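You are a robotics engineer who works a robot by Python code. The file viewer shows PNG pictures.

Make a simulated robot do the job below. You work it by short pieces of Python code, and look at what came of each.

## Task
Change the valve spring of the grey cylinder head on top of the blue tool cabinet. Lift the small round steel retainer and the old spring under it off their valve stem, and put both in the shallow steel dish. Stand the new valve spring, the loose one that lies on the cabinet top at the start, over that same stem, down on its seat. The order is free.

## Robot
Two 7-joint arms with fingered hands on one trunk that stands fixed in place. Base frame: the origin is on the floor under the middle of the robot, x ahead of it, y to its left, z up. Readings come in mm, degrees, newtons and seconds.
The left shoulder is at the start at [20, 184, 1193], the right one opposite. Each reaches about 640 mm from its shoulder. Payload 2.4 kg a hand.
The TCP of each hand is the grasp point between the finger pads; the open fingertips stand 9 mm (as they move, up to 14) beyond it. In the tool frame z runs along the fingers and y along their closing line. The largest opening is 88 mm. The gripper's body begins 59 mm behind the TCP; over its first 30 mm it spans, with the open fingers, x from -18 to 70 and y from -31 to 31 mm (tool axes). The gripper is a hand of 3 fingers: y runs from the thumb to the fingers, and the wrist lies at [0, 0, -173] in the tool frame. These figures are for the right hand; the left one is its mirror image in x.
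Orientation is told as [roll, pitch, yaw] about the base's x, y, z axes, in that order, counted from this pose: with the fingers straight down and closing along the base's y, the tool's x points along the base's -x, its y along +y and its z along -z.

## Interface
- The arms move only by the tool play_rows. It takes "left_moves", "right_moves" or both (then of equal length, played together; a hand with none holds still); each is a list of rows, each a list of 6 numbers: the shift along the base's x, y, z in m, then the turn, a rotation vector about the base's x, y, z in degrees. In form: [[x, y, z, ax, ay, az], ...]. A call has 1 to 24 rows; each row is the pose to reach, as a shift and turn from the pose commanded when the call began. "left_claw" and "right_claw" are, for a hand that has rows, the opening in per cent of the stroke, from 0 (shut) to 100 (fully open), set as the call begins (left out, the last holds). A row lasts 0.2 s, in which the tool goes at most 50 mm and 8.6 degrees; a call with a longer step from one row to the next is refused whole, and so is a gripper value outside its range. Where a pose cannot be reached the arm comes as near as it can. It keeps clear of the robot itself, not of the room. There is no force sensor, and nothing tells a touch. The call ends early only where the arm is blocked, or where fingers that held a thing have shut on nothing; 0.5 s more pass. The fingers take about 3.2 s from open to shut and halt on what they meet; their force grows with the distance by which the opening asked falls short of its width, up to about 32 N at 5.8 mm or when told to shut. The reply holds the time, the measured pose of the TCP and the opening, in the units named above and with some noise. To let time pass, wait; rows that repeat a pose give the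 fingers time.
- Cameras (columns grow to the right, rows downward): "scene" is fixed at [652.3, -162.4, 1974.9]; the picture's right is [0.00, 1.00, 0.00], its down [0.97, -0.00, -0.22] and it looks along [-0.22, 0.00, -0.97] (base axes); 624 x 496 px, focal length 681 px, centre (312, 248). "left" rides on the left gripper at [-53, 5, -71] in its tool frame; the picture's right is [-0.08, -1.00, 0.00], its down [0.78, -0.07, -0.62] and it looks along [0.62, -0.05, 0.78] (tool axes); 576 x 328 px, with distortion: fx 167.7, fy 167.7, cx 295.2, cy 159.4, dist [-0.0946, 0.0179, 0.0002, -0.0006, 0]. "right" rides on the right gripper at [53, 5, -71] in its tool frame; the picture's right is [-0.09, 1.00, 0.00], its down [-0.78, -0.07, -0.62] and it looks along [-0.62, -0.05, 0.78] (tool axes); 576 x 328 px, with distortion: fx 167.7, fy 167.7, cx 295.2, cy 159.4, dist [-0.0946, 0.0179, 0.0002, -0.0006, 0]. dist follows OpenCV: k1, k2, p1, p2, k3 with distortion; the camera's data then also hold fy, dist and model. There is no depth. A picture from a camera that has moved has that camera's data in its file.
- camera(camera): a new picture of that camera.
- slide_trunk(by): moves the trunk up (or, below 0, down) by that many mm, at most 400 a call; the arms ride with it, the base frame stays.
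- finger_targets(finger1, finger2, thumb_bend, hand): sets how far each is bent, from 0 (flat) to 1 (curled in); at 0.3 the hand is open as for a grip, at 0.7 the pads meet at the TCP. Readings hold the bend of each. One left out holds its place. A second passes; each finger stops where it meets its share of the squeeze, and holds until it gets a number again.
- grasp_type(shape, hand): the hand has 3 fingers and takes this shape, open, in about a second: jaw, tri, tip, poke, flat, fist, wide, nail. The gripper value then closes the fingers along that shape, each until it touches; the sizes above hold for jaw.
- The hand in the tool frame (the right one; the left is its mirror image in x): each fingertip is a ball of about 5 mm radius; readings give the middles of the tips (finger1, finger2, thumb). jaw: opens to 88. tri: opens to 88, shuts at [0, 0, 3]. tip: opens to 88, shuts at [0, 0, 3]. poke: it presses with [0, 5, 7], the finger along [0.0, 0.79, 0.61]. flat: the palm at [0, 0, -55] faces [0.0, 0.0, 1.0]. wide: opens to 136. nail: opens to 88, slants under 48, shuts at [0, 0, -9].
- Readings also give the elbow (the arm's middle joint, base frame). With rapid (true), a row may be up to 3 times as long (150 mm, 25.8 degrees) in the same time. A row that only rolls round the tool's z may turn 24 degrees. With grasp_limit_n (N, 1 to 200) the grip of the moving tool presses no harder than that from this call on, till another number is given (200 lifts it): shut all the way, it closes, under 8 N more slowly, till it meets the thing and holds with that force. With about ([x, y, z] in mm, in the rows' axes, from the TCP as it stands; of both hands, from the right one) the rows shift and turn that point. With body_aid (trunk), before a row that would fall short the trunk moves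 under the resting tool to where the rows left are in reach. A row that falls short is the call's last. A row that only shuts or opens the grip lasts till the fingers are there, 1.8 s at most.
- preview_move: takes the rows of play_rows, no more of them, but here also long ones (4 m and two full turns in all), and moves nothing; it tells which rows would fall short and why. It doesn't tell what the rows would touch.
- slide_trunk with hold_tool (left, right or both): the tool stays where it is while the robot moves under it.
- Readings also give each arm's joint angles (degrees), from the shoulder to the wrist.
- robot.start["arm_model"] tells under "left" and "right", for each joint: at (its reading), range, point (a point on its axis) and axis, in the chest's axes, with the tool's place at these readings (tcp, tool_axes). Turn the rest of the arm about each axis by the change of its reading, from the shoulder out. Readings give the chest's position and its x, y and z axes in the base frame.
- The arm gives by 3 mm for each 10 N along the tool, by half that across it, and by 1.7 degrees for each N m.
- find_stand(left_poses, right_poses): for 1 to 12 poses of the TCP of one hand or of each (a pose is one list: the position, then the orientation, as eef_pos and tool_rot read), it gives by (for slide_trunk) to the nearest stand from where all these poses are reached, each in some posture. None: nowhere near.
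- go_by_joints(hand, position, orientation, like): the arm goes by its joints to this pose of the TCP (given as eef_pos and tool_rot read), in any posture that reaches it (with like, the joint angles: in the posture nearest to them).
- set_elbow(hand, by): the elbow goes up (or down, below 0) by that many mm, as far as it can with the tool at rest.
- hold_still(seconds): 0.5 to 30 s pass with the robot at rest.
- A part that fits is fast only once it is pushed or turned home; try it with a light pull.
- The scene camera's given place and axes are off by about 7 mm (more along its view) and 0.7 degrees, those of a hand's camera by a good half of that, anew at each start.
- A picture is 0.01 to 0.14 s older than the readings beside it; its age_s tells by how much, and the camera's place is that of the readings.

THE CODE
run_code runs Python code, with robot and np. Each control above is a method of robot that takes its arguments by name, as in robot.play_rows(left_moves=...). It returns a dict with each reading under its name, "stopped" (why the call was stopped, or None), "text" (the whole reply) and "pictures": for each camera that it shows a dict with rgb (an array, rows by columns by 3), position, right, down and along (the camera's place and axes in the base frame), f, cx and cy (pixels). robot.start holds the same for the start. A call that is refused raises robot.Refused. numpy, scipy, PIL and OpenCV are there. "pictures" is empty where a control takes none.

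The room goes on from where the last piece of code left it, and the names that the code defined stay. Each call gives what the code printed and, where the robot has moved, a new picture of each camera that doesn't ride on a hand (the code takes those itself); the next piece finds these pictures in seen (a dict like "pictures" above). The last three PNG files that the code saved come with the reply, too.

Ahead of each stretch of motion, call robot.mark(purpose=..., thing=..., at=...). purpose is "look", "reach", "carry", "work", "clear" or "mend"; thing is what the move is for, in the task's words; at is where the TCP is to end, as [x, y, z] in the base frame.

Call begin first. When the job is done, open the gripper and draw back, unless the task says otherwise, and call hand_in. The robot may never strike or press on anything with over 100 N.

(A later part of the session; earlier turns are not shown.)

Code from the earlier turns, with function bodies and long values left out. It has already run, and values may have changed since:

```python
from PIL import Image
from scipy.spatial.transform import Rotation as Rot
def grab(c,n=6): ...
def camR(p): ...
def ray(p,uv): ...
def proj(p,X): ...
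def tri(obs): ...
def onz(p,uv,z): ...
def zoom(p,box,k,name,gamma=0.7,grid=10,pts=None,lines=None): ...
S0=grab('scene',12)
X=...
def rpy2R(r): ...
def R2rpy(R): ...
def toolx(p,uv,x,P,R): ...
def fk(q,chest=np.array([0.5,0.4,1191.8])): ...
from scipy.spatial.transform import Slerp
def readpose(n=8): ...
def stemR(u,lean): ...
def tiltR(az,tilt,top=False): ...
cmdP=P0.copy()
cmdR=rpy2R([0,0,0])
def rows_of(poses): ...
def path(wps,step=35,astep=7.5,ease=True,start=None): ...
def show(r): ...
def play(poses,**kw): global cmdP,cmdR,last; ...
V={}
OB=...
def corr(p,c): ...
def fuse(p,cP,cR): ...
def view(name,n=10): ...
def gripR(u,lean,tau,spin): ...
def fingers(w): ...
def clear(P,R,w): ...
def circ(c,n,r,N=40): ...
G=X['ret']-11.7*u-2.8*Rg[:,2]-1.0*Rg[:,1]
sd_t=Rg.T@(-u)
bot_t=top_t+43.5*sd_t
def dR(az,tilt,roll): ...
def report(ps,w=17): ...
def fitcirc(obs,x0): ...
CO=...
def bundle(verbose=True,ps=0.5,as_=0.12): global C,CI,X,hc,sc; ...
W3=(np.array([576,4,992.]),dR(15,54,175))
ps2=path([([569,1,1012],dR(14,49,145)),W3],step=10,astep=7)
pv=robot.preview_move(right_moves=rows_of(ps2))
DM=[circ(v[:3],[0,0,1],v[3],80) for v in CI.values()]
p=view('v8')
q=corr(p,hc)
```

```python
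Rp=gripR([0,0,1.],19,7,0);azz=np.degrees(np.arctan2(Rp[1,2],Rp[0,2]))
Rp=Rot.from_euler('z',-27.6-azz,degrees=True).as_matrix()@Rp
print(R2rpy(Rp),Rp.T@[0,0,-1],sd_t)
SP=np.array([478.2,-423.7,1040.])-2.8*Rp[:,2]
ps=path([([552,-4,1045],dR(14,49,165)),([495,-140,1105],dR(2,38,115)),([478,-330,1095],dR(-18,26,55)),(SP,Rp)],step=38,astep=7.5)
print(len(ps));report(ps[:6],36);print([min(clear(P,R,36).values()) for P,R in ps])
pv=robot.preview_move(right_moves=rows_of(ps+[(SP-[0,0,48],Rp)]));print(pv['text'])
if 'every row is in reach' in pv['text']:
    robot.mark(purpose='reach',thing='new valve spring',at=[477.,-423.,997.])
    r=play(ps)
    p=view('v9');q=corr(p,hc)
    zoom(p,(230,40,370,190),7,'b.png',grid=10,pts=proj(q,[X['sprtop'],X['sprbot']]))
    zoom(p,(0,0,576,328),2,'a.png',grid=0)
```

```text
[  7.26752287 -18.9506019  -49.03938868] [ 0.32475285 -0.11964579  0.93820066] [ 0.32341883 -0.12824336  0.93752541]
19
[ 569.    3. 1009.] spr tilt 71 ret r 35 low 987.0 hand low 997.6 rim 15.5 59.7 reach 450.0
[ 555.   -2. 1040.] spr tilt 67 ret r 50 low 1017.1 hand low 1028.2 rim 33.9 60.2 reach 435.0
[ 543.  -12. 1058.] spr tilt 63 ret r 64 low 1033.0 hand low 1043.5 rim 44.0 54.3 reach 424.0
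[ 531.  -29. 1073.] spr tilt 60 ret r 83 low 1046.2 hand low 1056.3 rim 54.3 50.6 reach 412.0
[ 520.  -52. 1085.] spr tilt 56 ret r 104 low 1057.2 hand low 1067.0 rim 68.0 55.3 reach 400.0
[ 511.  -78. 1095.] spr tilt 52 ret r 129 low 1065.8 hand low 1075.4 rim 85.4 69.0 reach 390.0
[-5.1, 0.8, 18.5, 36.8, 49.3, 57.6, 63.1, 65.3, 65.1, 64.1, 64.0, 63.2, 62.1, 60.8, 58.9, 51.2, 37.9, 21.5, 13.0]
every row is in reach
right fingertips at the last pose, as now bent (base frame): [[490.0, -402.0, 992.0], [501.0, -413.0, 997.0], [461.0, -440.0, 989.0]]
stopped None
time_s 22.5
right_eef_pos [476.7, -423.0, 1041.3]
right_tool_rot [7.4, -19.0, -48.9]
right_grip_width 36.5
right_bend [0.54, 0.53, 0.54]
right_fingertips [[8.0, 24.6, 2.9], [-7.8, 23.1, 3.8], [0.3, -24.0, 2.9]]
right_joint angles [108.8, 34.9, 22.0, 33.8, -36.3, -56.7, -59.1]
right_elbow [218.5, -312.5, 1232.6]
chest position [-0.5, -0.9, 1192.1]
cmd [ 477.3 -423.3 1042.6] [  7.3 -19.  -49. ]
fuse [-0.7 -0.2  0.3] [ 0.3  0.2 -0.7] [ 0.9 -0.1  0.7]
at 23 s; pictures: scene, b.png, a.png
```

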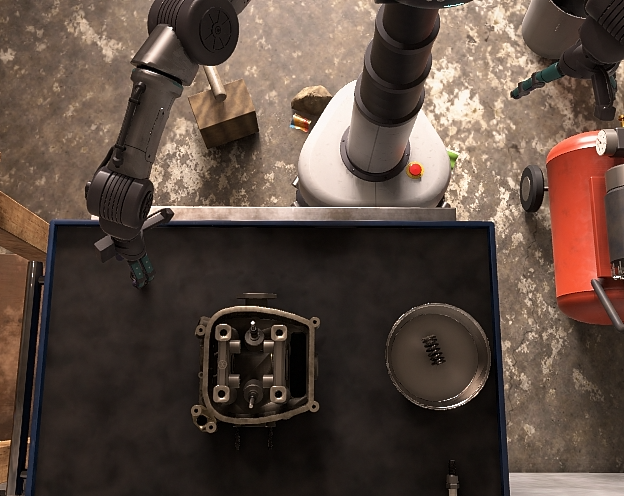

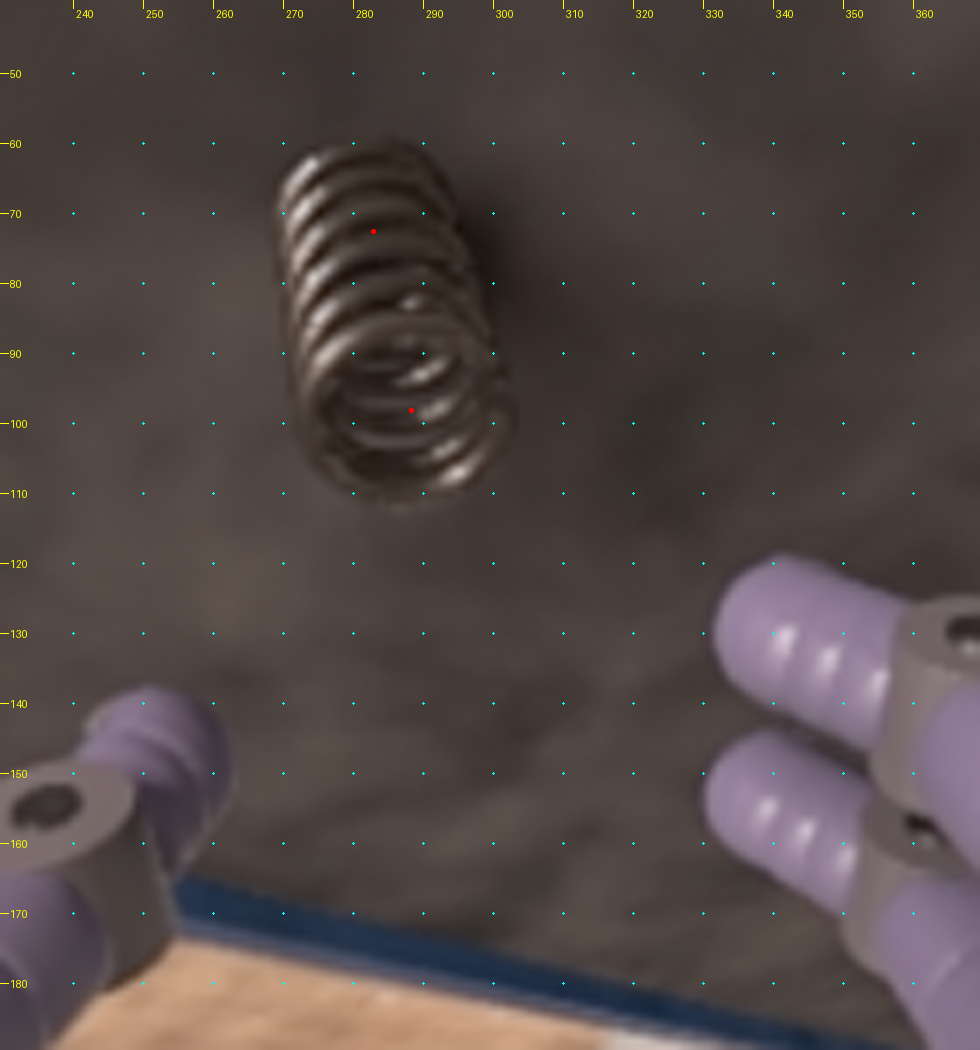

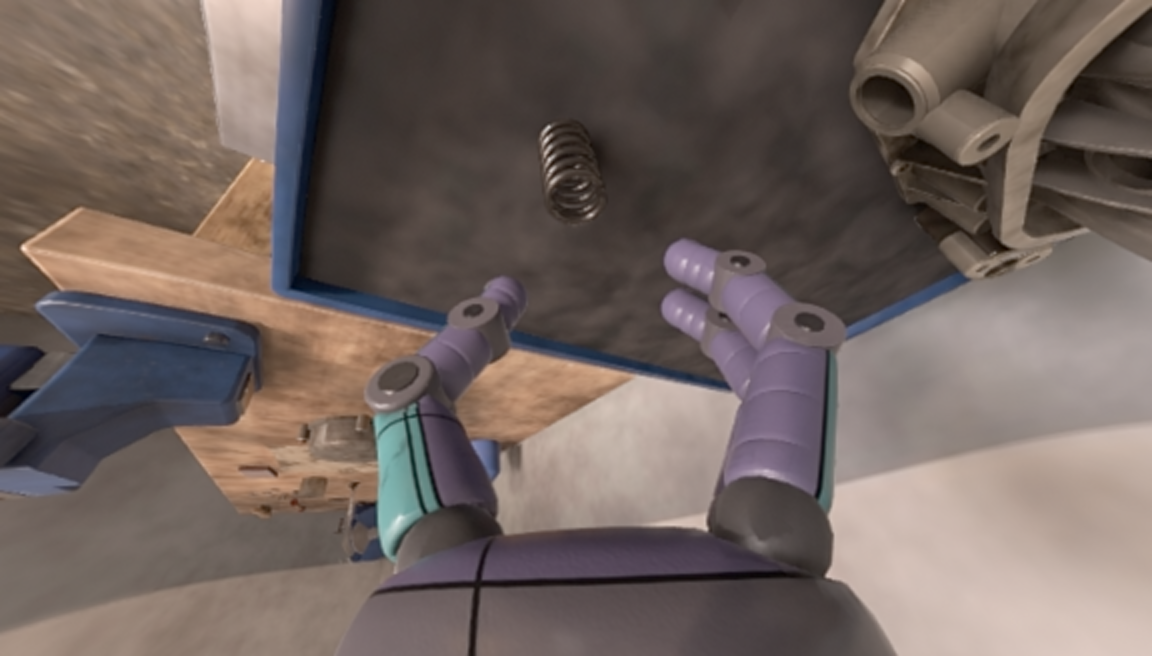

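```python
OB['v9']={'sprtop':(287.4,99.3),'sprbot':(282,71),'eNR':(495,71.3)}
OB['v3'].update({'sprtop':(262.5,227),'sprbot':(252.3,208)})
OB['v7']={}
CO['floor'][1]['v7']=[(293,59.3),(202.5,143),(386,140),(296,232.5),(250,223),(345,219),(232,81)]
CO['rim'][1]['v7']=[(295,11.3),(150,150),(438.5,148),(186,55),(400,55)]
bundle()
def cyl(top,bot,r=10.3):
    n=top-bot;return [circ(top,n,r),circ(bot,n,r)]
SM=cyl(X['sprtop'],X['sprbot'])
zoom(V['v9'],(255,50,320,120),14,'a.png',grid=10,lines=[proj(C['v9'],m) for m in SM])
zoom(V['v3'],(235,195,280,240),18,'b.png',grid=10,lines=[proj(C['v3'],m) for m in SM])
q=corr(V['v8'],hc)
a_=onz(q,(290.5,101),982.5);b_=onz(q,(298.7,163.5),983.5);print(a_,b_,np.linalg.norm(a_-b_))
zoom(V['v8'],(260,85,335,185),10,'c.png',grid=10,lines=[proj(q,m) for m in cyl(a_,b_)])
```

```text
res S sprtop [-0.01  0.65]
 res v0 sprtop [-1.3  -0.58]
 res v1 sprtop [-0.89  0.58]
 res v1 sprbot [-0.56 -0.72]
 res v1 bR [0.82 0.27]
 res v9 sprbot [0.21 0.67]
floor [ 0.3 -0.3 -0.   0.1 -0.7 -0.5 -1.4  0.1 -0.2 -0.2  1.4 -0.2  0.1  0.6
 -0.1  1.   0.8  0.1 -1.3 -0.2 -0.2  0.1  0.3  0.2]
rim [ 0.2  0.5 -0.5  0.6  0.8 -2.8 -3.  -0.1  0.6  0.4 -0.3 -0.5  1.8  0.3
 -0.3 -0.   0.6 -0.6]
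cost 43.427481973996905 hand [-1.26  2.62  1.42 -0.07 -0.04  0.14] [0.39 0.43 0.69 0.12 0.12 0.15] scene [-5.15  3.06 -2.92 -0.35 -0.12 -0.31]
v0 [-0.04  0.09  0.11  0.   -0.04  0.05]
v1 [ 0.26  0.06 -0.13 -0.04  0.05  0.01]
v2 [-0.34  0.12 -0.04 -0.06 -0.04 -0.  ]
v5 [ 0.01  0.23 -0.03  0.02  0.09 -0.06]
v3 [-0.17  0.21  0.03  0.   -0.01  0.01]
v6 [ 0.31 -0.49  0.27  0.11 -0.04  0.03]
v9 [-0.01 -0.12  0.25 -0.01 -0.02 -0.02]
v7 [-0.02  0.21 -0.17 -0.04  0.02 -0.01]
bL [ 586.  -233.5 1048. ] [1.4 1.  2.1]
bR [ 586.4 -266.3 1046.6] [1.  1.1 1.3]
eFL [ 664.6 -165.4 1017.9] [0.7 0.7 1.1]
eFR1 [ 670.8 -327.  1017.3] [0.7 0.8 1.1]
eFR2 [ 692.8 -305.7 1018.7] [0.8 0.8 1.5]
eNL [ 548.6 -164.7 1017.8] [0.6 0.6 1. ]
eNR [ 560.8 -324.9 1017.7] [0.5 0.6 0.7]
pFL [ 648.3 -212.2 1065.3] [0.7 0.7 0.7]
pFR [ 648.5 -287.1 1065.3] [0.6 0.7 0.7]
pNL [ 568.5 -212.4 1065.5] [0.5 0.6 0.6]
pNR [ 568.4 -286.9 1065.3] [0.6 0.6 0.7]
port [ 507.3 -249.9  987.6] [1.2 0.7 2.3]
ret [ 550.4 -249.5 1049.3] [0.5 0.6 0.7]
seat [ 568.9 -249.4 1010. ] [0.8 0.9 1.4]
sprbot [ 477.7 -423.8  962.6] [0.7 1.  1.5]
sprtop [ 477.7 -423.7  998.2] [0.7 0.9 1.3]
stem2 [ 664.7 -249.5 1044.5] [1.3 0.9 1.2]
tip [ 553.2 -249.5 1044.1] [0.5 0.7 0.9]
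{'floor': array([594.2,  10.6, 972.2,  63.3]), 'rim': array([ 593.7,   10. , 1001.8,   74.9])} [0.8 0.6 1.1 0.3 0.8 0.6 0.9 0.4]
[610.16764368  16.77203067 982.5       ] [571.36183569   1.34198572 983.5       ] 41.7729220969079
at 23 s; pictures: a.png, b.png, c.png
```

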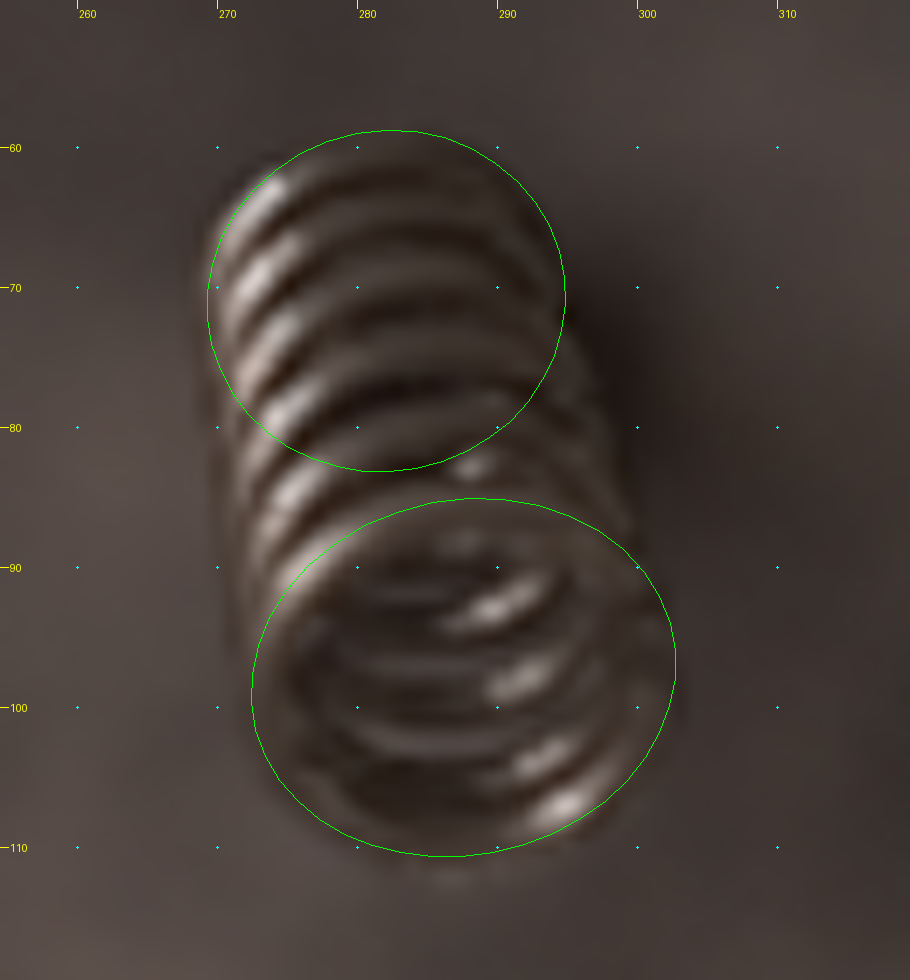

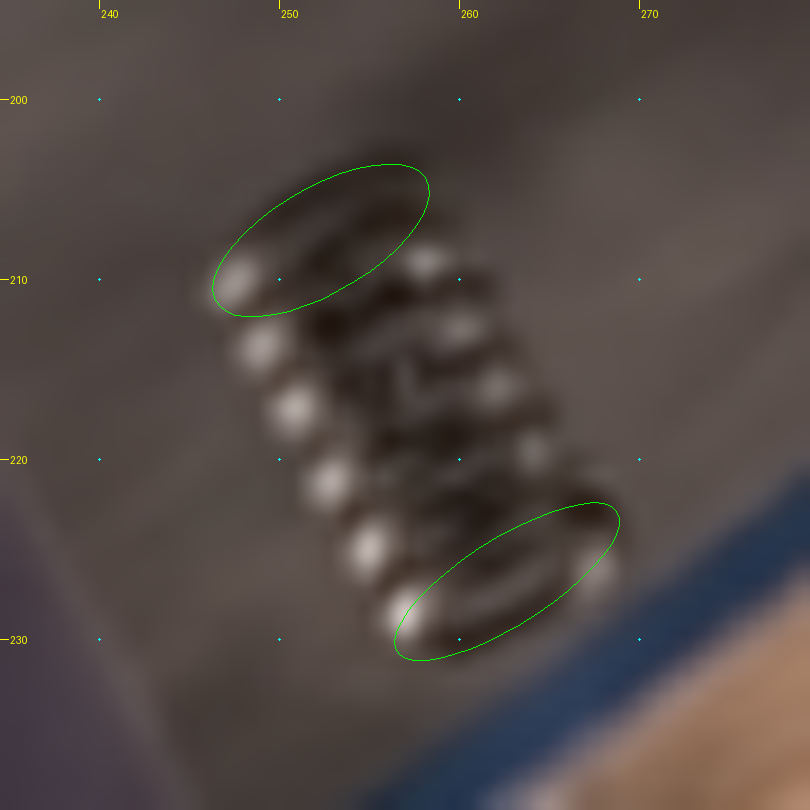

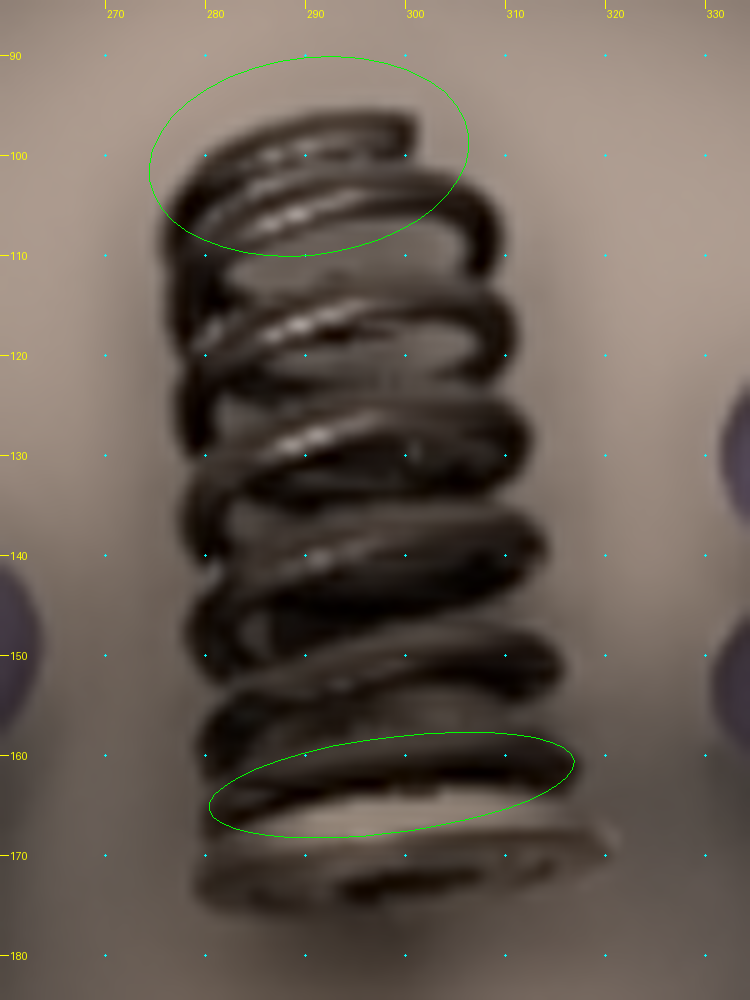

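```python
GP=np.array([477.7,-423.8,992.2])-3.0*Rp[:,2]-0.8*Rp[:,1]
robot.mark(purpose='reach',thing='new valve spring',at=[float(x) for x in GP])
r=play(path([(GP,Rp)],step=12))
p=view('v10');q=corr(p,hc)
zoom(p,(230,75,370,190),8,'b.png',grid=10,lines=[proj(q,m) for m in SM])
```

```text
stopped None
time_s 23.9
right_eef_pos [476.3, -424.0, 995.7]
right_tool_rot [7.4, -19.0, -48.9]
right_grip_width 36.5
right_bend [0.54, 0.53, 0.54]
right_fingertips [[8.0, 24.6, 2.9], [-7.8, 23.1, 3.8], [0.3, -24.0, 2.9]]
right_joint angles [101.4, 35.0, 23.1, 32.6, -34.7, -50.9, -59.7]
right_elbow [221.9, -313.7, 1205.0]
chest position [-0.5, -0.9, 1192.1]
cmd [ 476.2 -423.9  994.9] [  7.3 -19.  -49. ]
fuse [-1.   0.1  0.4] [ 0.7 -0.1 -0. ] [ 0.6  0.  -0.8]
at 24 s; pictures: scene, b.png
```

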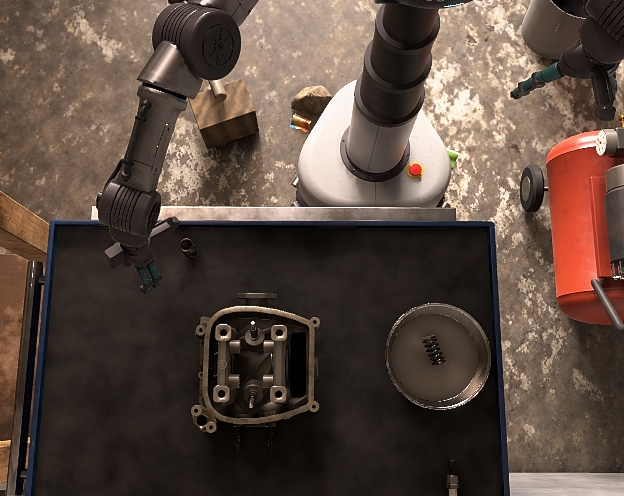

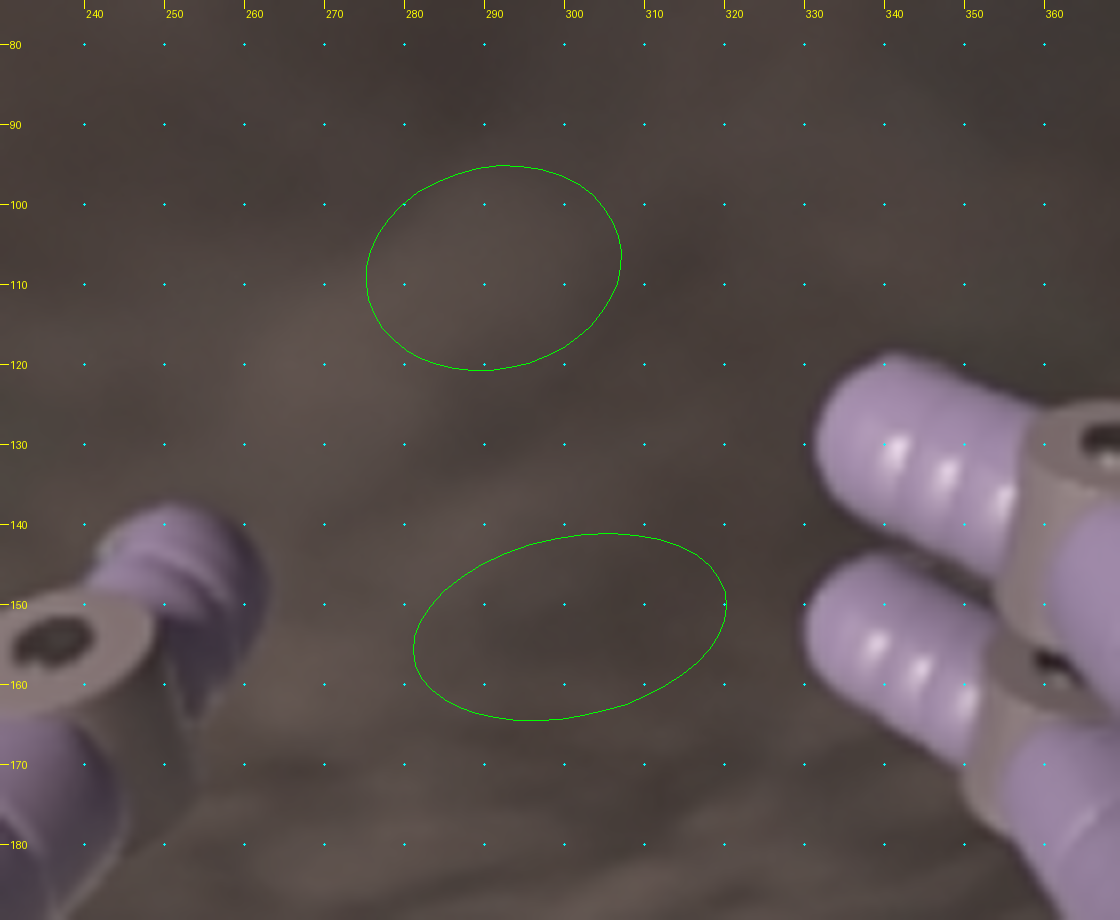

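```python
S10=grab('scene',12)
zoom(S10,(168,227,213,272),20,'a.png',gamma=0.5,grid=5)
p=grab('right',10)
zoom(p,(0,0,576,328),2,'b.png',grid=0)
d=np.abs(S10['rgb']-S0['rgb']).max(2);Image.fromarray(np.clip(d*5,0,255).astype(np.uint8)).resize((1248,992)).save('c.png')
```

```text
at 24 s; pictures: a.png, b.png, c.png
```

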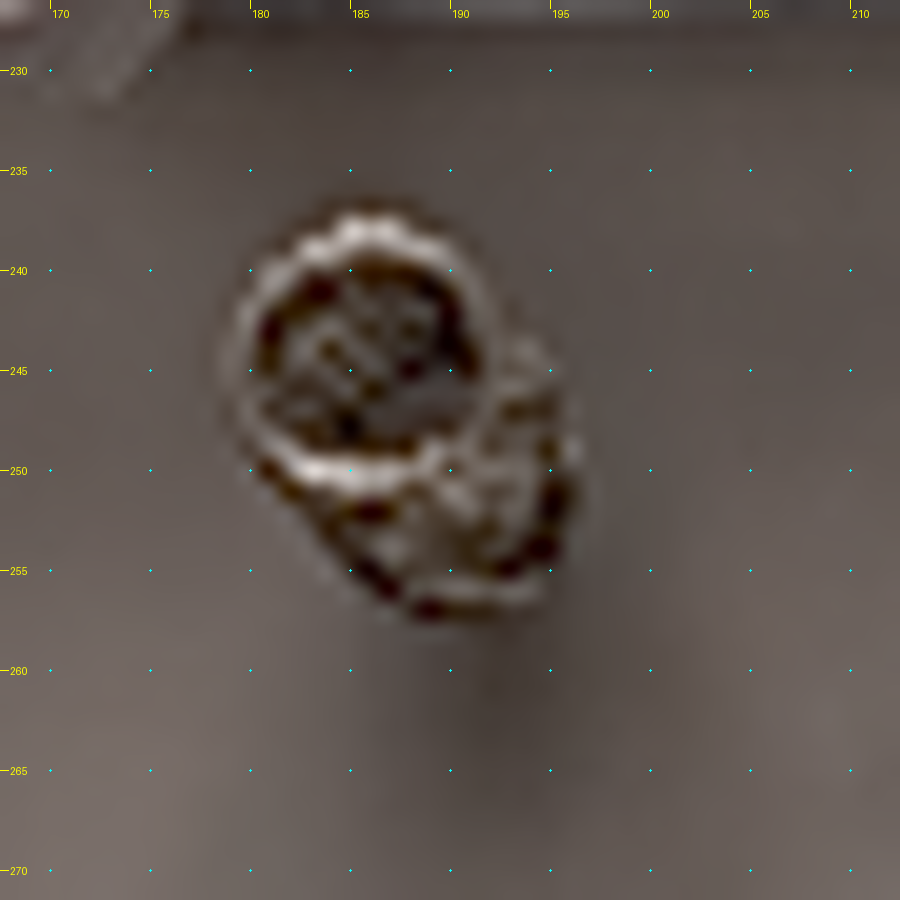

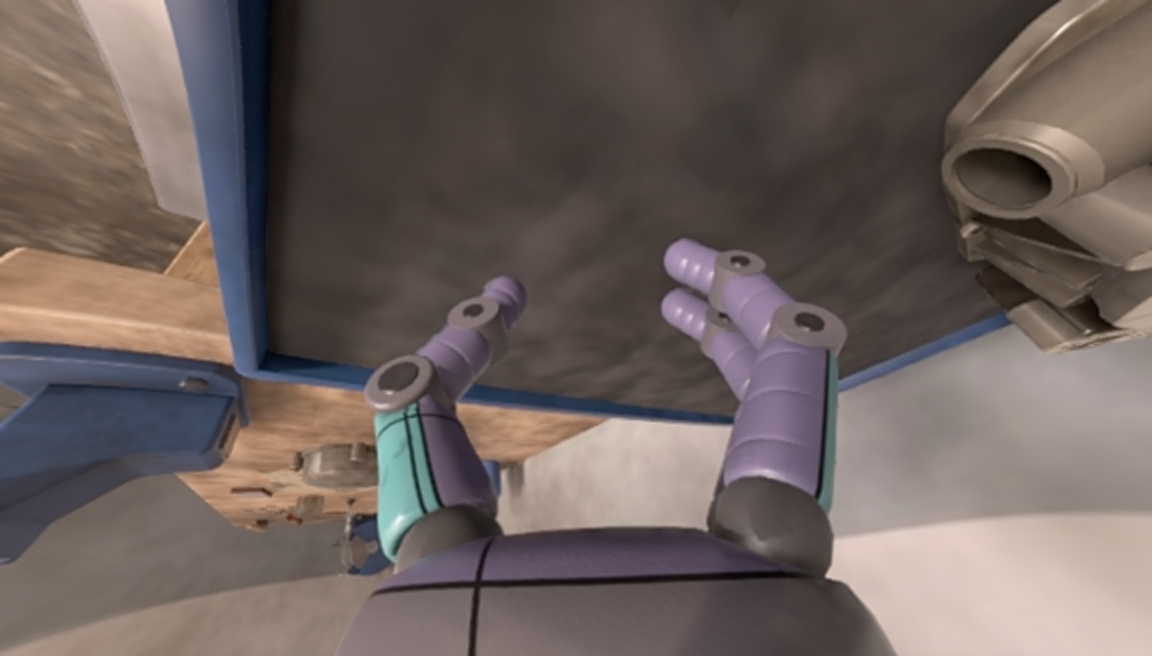

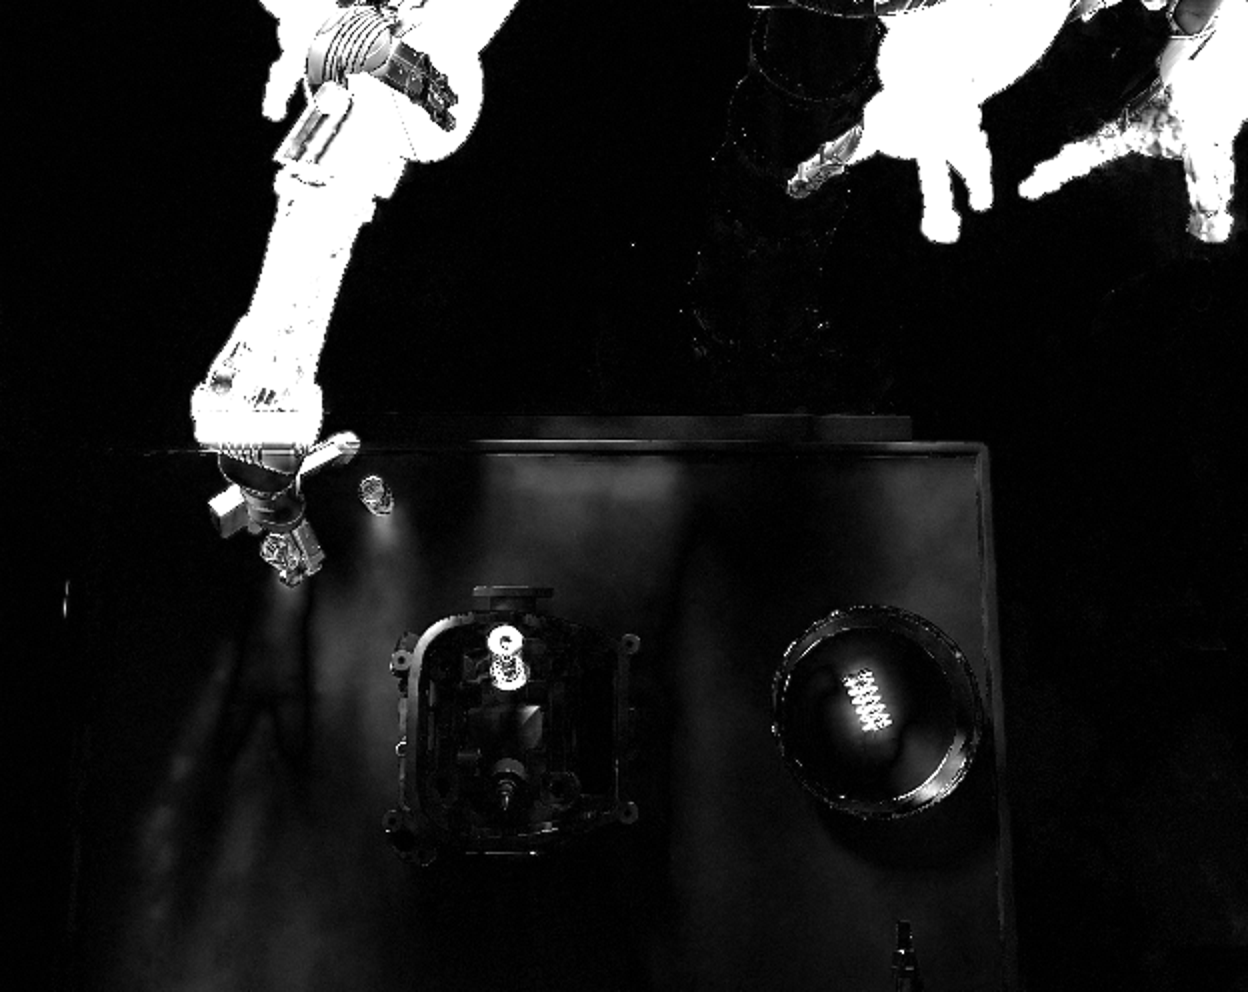

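```python
dS=(onz(C['S'],(185.8,244),998.2)-onz(C['S'],(137,273),998.2)+onz(C['S'],(189.7,250.6),962.6)-onz(C['S'],(142.5,278.5),962.6))/2
N=X['sprtop']+dS;print(dS,N)
GP=np.r_[N[:2],992.2]-3.0*Rp[:,2]-0.8*Rp[:,1]
ps=path([(cmdP+0.45*dS+[0,0,27],Rp),(GP+[0,0,27],Rp)],step=20)
robot.mark(purpose='reach',thing='new valve spring',at=[float(x) for x in GP])
r=play(ps)
p=view('v11');q=corr(p,hc)
zoom(p,(230,55,370,180),8,'b.png',grid=10,lines=[proj(q,m+dS) for m in SM])
```

```text
[-43.52214986  69.40716711   0.        ] [ 434.12789751 -354.31776642  998.1983246 ]
stopped None
time_s 25.5
right_eef_pos [433.2, -353.7, 1022.2]
right_tool_rot [7.4, -19.0, -48.9]
right_grip_width 36.5
right_bend [0.54, 0.53, 0.54]
right_fingertips [[8.0, 24.6, 2.9], [-7.8, 23.1, 3.8], [0.3, -24.0, 2.9]]
right_joint angles [130.2, 32.7, 6.3, 80.1, -49.3, -34.7, -30.5]
right_elbow [192.8, -312.4, 1298.6]
chest position [-0.5, -0.9, 1192.8]
cmd [ 432.6 -354.4 1021.9] [  7.3 -19.  -49. ]
fuse [-1.2  1.1 -0.1] [ 1.  -0.5  0.2] [ 0.4 -1.2 -0.1]
at 26 s; pictures: scene, b.png
```

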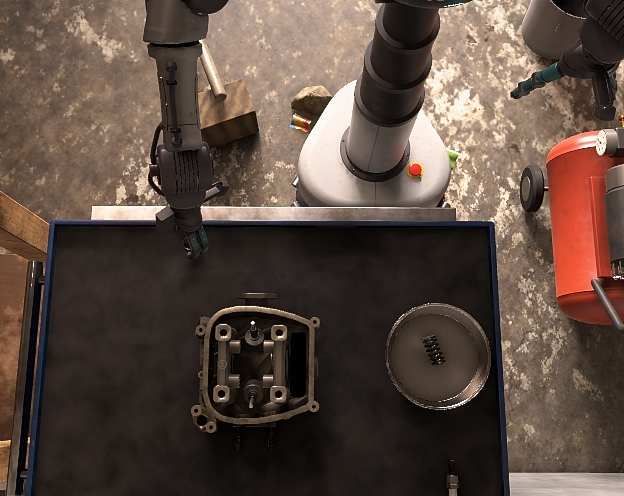

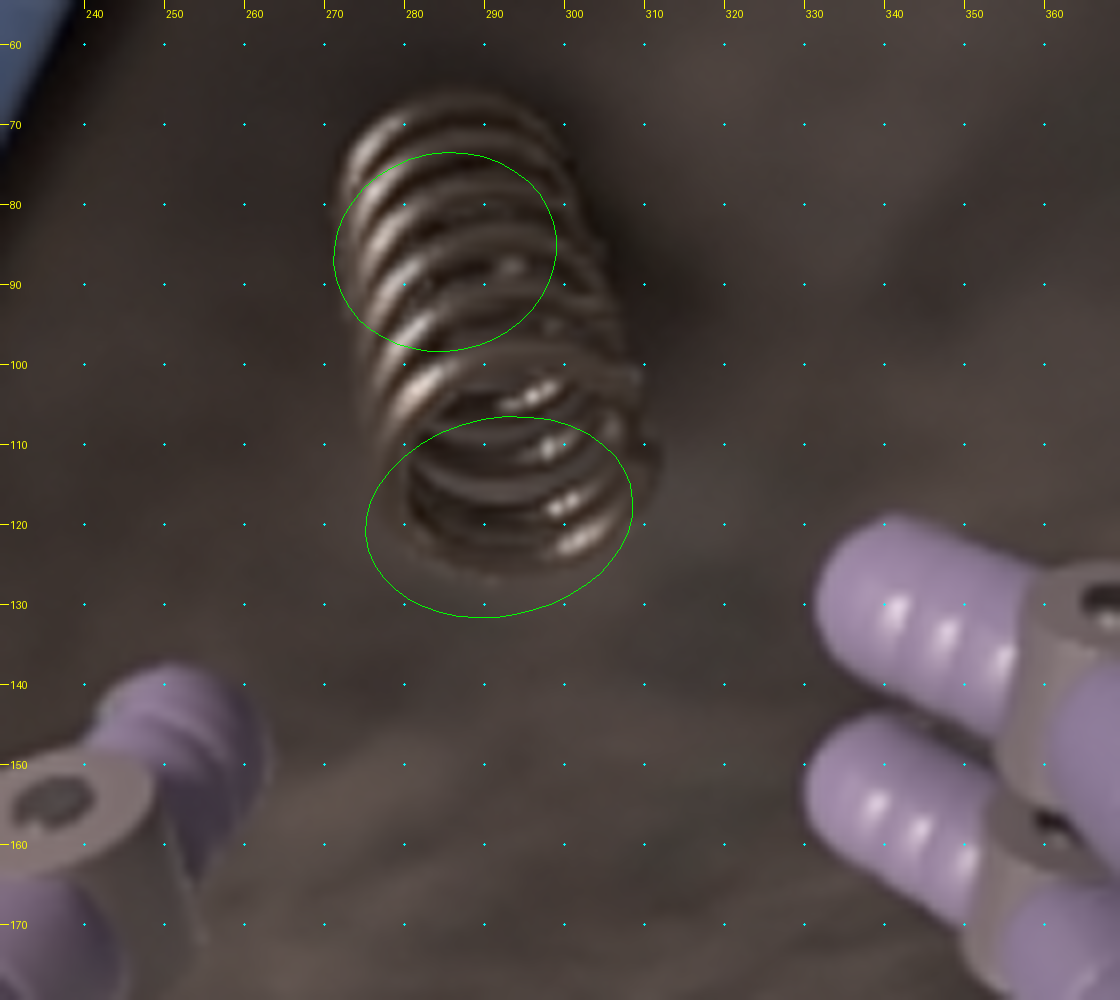

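```python
import time
time.sleep(1.5)
p2=grab('right',10);print(np.abs(p2['rgb']-p['rgb'])[60:130,265:320].mean(),np.abs(p2['rgb']-p['rgb'])[60:130,180:230].mean(),p2['age_s'],p['age_s'])
t_=onz(q,(294.7,112),998.2);b_=onz(q,(286.7,78.4),962.6);print(t_,b_)
N=(t_+b_)/2;dS=np.r_[N[:2]-X['sprtop'][:2],0]
zoom(p2,(255,55,335,135),12,'b.png',grid=10,lines=[proj(q,m+dS) for m in SM])
S11=grab('scene',12)
zoom(S11,(168,217,223,272),16,'a.png',gamma=0.5,grid=5,lines=[proj(C['S'],m+dS) for m in SM],pts=proj(C['S'],p['P']+p['tips']@p['R'].T))
```

```text
0.40560174 0.64500946 0.048 0.048
[ 431.49208996 -348.44100864  998.2       ] [ 431.10474857 -348.45993567  962.6       ]
at 26 s; pictures: b.png, a.png
```

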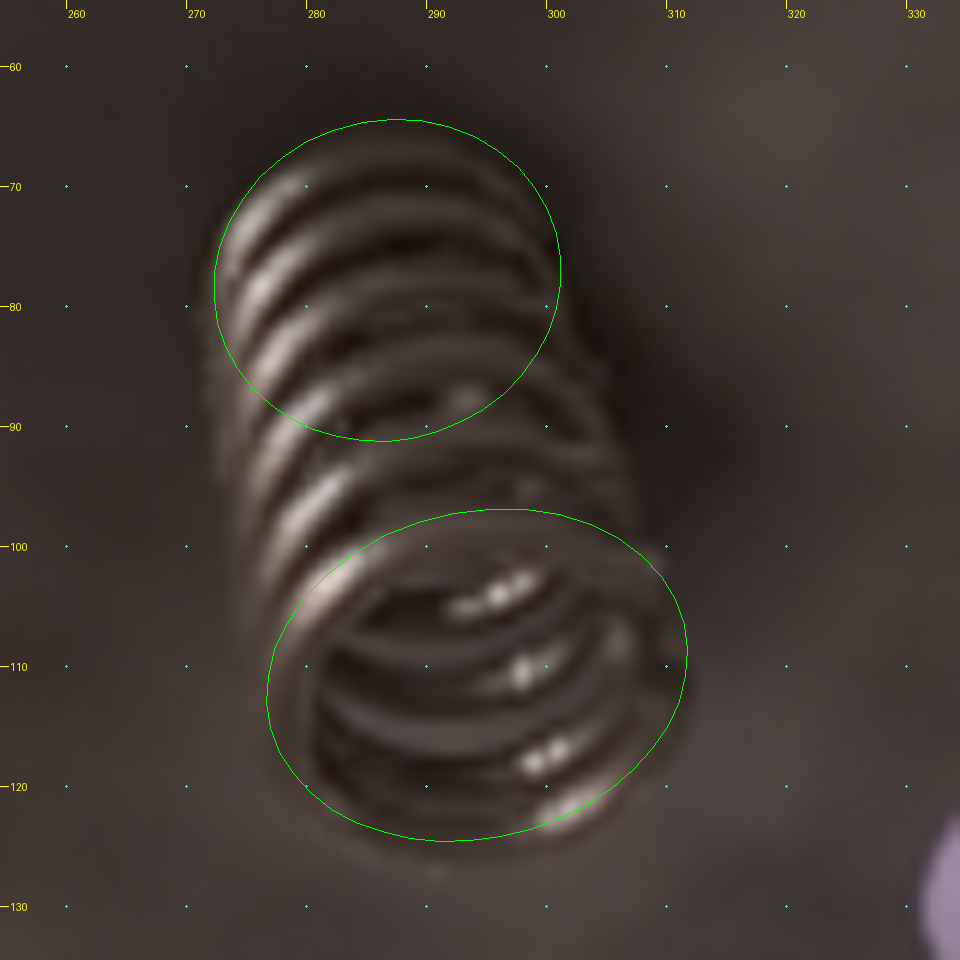

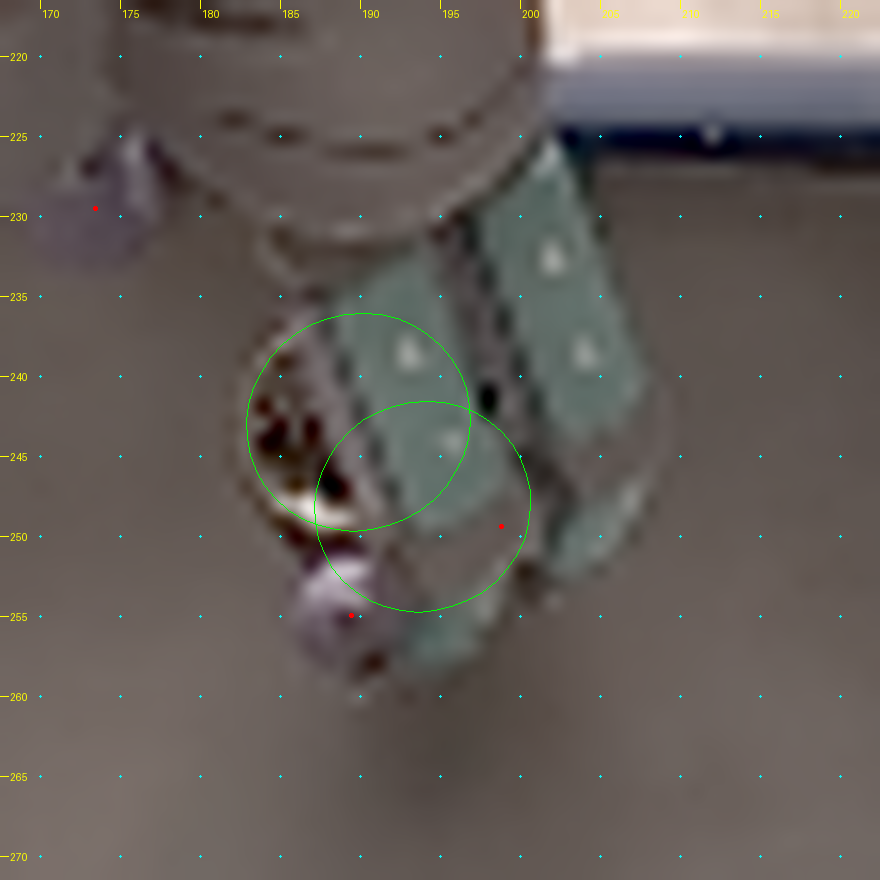

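```python
GP=np.array([431.7,-349.5,992.2])-3.0*Rp[:,2]-0.8*Rp[:,1]
robot.mark(purpose='reach',thing='new valve spring',at=[float(x) for x in GP])
r=play(path([(GP+[0,-0.5,14],Rp),(GP,Rp)],step=10))
p=view('v12');q=corr(p,hc)
zoom(p,(230,75,370,190),8,'b.png',grid=10,lines=[proj(q,m+dS) for m in SM])
```

```text
stopped None
time_s 26.7
right_eef_pos [429.6, -348.8, 995.8]
right_tool_rot [7.4, -19.0, -48.9]
right_grip_width 36.5
right_bend [0.54, 0.53, 0.54]
right_fingertips [[8.0, 24.6, 2.9], [-7.8, 23.1, 3.8], [0.3, -24.0, 2.9]]
right_joint angles [126.4, 31.5, 5.2, 81.2, -50.1, -29.6, -27.9]
right_elbow [202.6, -305.2, 1293.0]
chest position [-0.5, -0.9, 1192.8]
cmd [ 430.2 -349.6  994.9] [  7.3 -19.  -49. ]
fuse [-0.3  0.1  0.2] [-0.   0.2  0.2] [ 0.6 -0.6 -0.7]
at 27 s; pictures: scene, b.png
```

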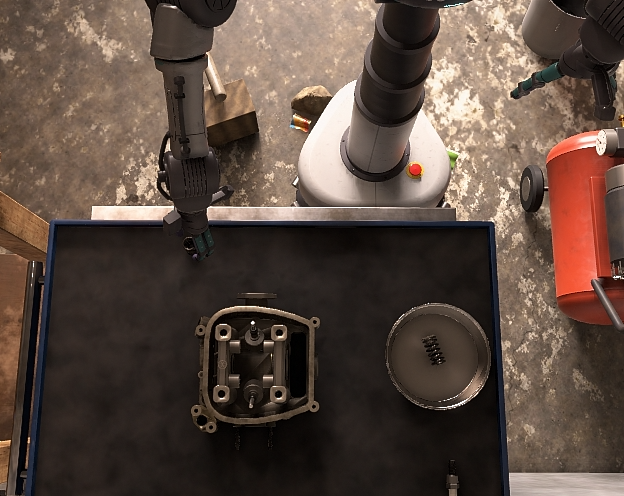

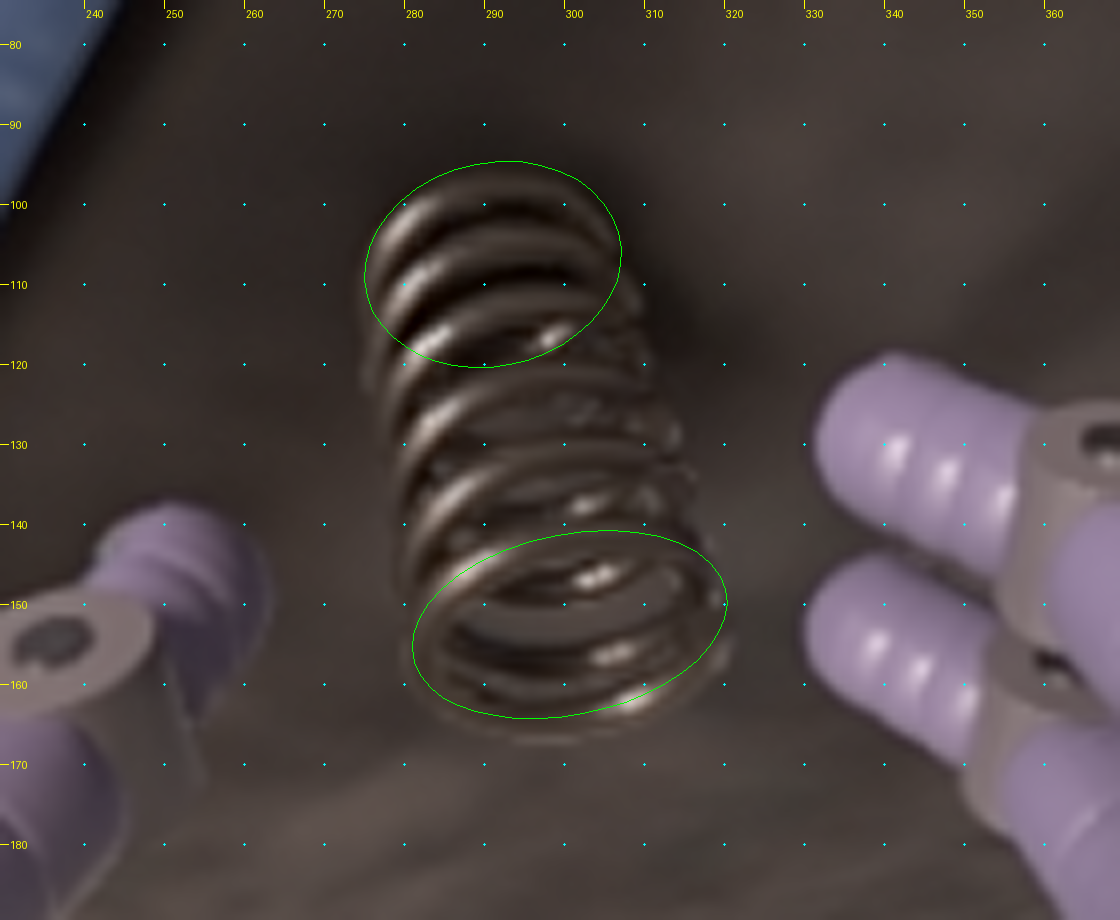

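```python
r=play([(cmdP,cmdR)],right_claw=0,grasp_limit_n=10)
p=view('v13');q=corr(p,hc)
zoom(p,(230,75,370,190),8,'b.png',grid=10,lines=[proj(q,m+dS) for m in SM])
```

```text
stopped None
time_s 28.3
right_eef_pos [429.5, -348.8, 995.8]
right_tool_rot [7.4, -19.0, -48.9]
right_grip_width 14.8
right_bend [0.63, 0.62, 0.64]
right_fingertips [[8.4, 13.4, 3.1], [-8.1, 14.7, 2.9], [-0.2, -12.6, 2.4]]
right_joint angles [126.4, 31.5, 5.2, 81.1, -50.1, -29.6, -27.9]
right_elbow [202.6, -305.2, 1293.0]
chest position [-0.5, -0.9, 1192.8]
cmd [ 430.2 -349.6  994.9] [  7.3 -19.  -49. ]
fuse [-0.2  0.1  0.1] [-0.1  0.2  0.2] [ 0.6 -0.6 -0.7]
at 28 s; pictures: scene, b.png
```

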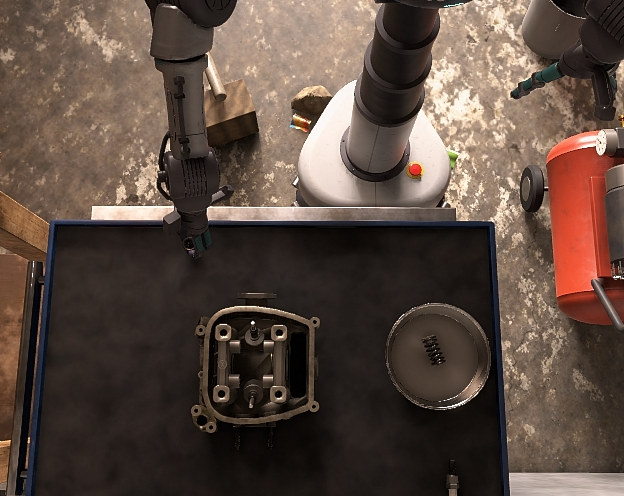

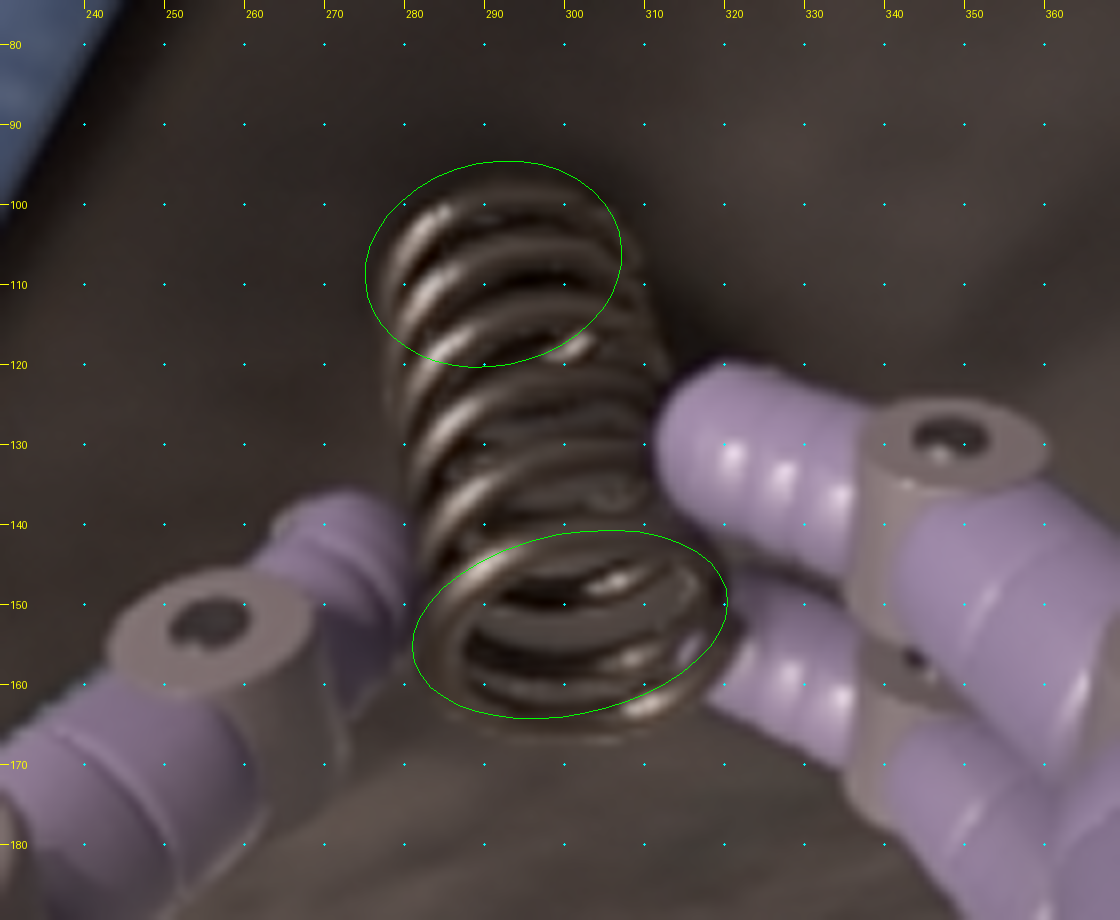

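```python
a=np.radians(25.0);u=np.array([-np.sin(a),0,np.cos(a)])
Ri=gripR(u,19,7,-8)
ps=path([(cmdP+[3,4,40],Slerp([0,1],Rot.from_matrix([Rp,Ri]))(0.05).as_matrix()),([478,-292,1092],Slerp([0,1],Rot.from_matrix([Rp,Ri]))(0.55).as_matrix()),(G+52*u,Ri)],step=25,astep=6.5)
print(len(ps),[(P+R@bot_t).round(0).tolist() for P,R in ps],[min(clear(P,R,17).values()) for P,R in ps])
pv=robot.preview_move(right_moves=rows_of(ps+[(G,Ri)]));print(pv['text'])
if 'every row is in reach' in pv['text']:
    robot.mark(purpose='carry',thing='new valve spring',at=[float(x) for x in G])
    r=play(ps)
    p=view('v14');q=corr(p,hc)
    zoom(p,(230,20,370,180),7,'b.png',grid=10,pts=proj(q,[X[k] for k in ['tip','seat','pNL','bR']]))
    S14=grab('scene',12);zoom(S14,(225,275,285,355),14,'a.png',grid=5)
```

```text
11 [[432.0, -349.0, 973.0], [435.0, -346.0, 997.0], [441.0, -339.0, 1016.0], [452.0, -327.0, 1034.0], [465.0, -312.0, 1049.0], [480.0, -298.0, 1058.0], [493.0, -286.0, 1059.0], [508.0, -275.0, 1060.0], [523.0, -264.0, 1059.0], [539.0, -254.0, 1058.0], [547.0, -249.0, 1057.0]] [-7.7, 2.4, 20.8, 37.6, 51.2, 59.2, 59.9, 50.7, 42.3, 34.7, 29.4]
every row is in reach
right fingertips at the last pose, as now bent (base frame): [[569.0, -244.0, 1042.0], [565.0, -259.0, 1047.0], [544.0, -248.0, 1031.0]]
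stopped None
time_s 31.0
right_eef_pos [531.4, -247.7, 1087.9]
right_tool_rot [32.5, -13.4, -106.4]
right_grip_width 14.8
right_bend [0.63, 0.62, 0.64]
right_fingertips [[8.5, 12.9, 3.3], [-8.1, 14.7, 2.9], [-0.2, -12.6, 2.4]]
right_joint angles [121.0, -0.4, -2.0, 54.5, -28.0, -40.8, 29.5]
right_elbow [236.5, -183.9, 1295.5]
chest position [-0.5, -0.8, 1192.8]
cmd [ 531.7 -248.4 1087.2] [  32.7  -13.3 -106.4]
fuse [ 0.1  0.6 -0.3] [-0.1 -0.2  0.4] [ 0.2 -0.9 -0.3]
at 31 s; pictures: scene, b.png, a.png
```

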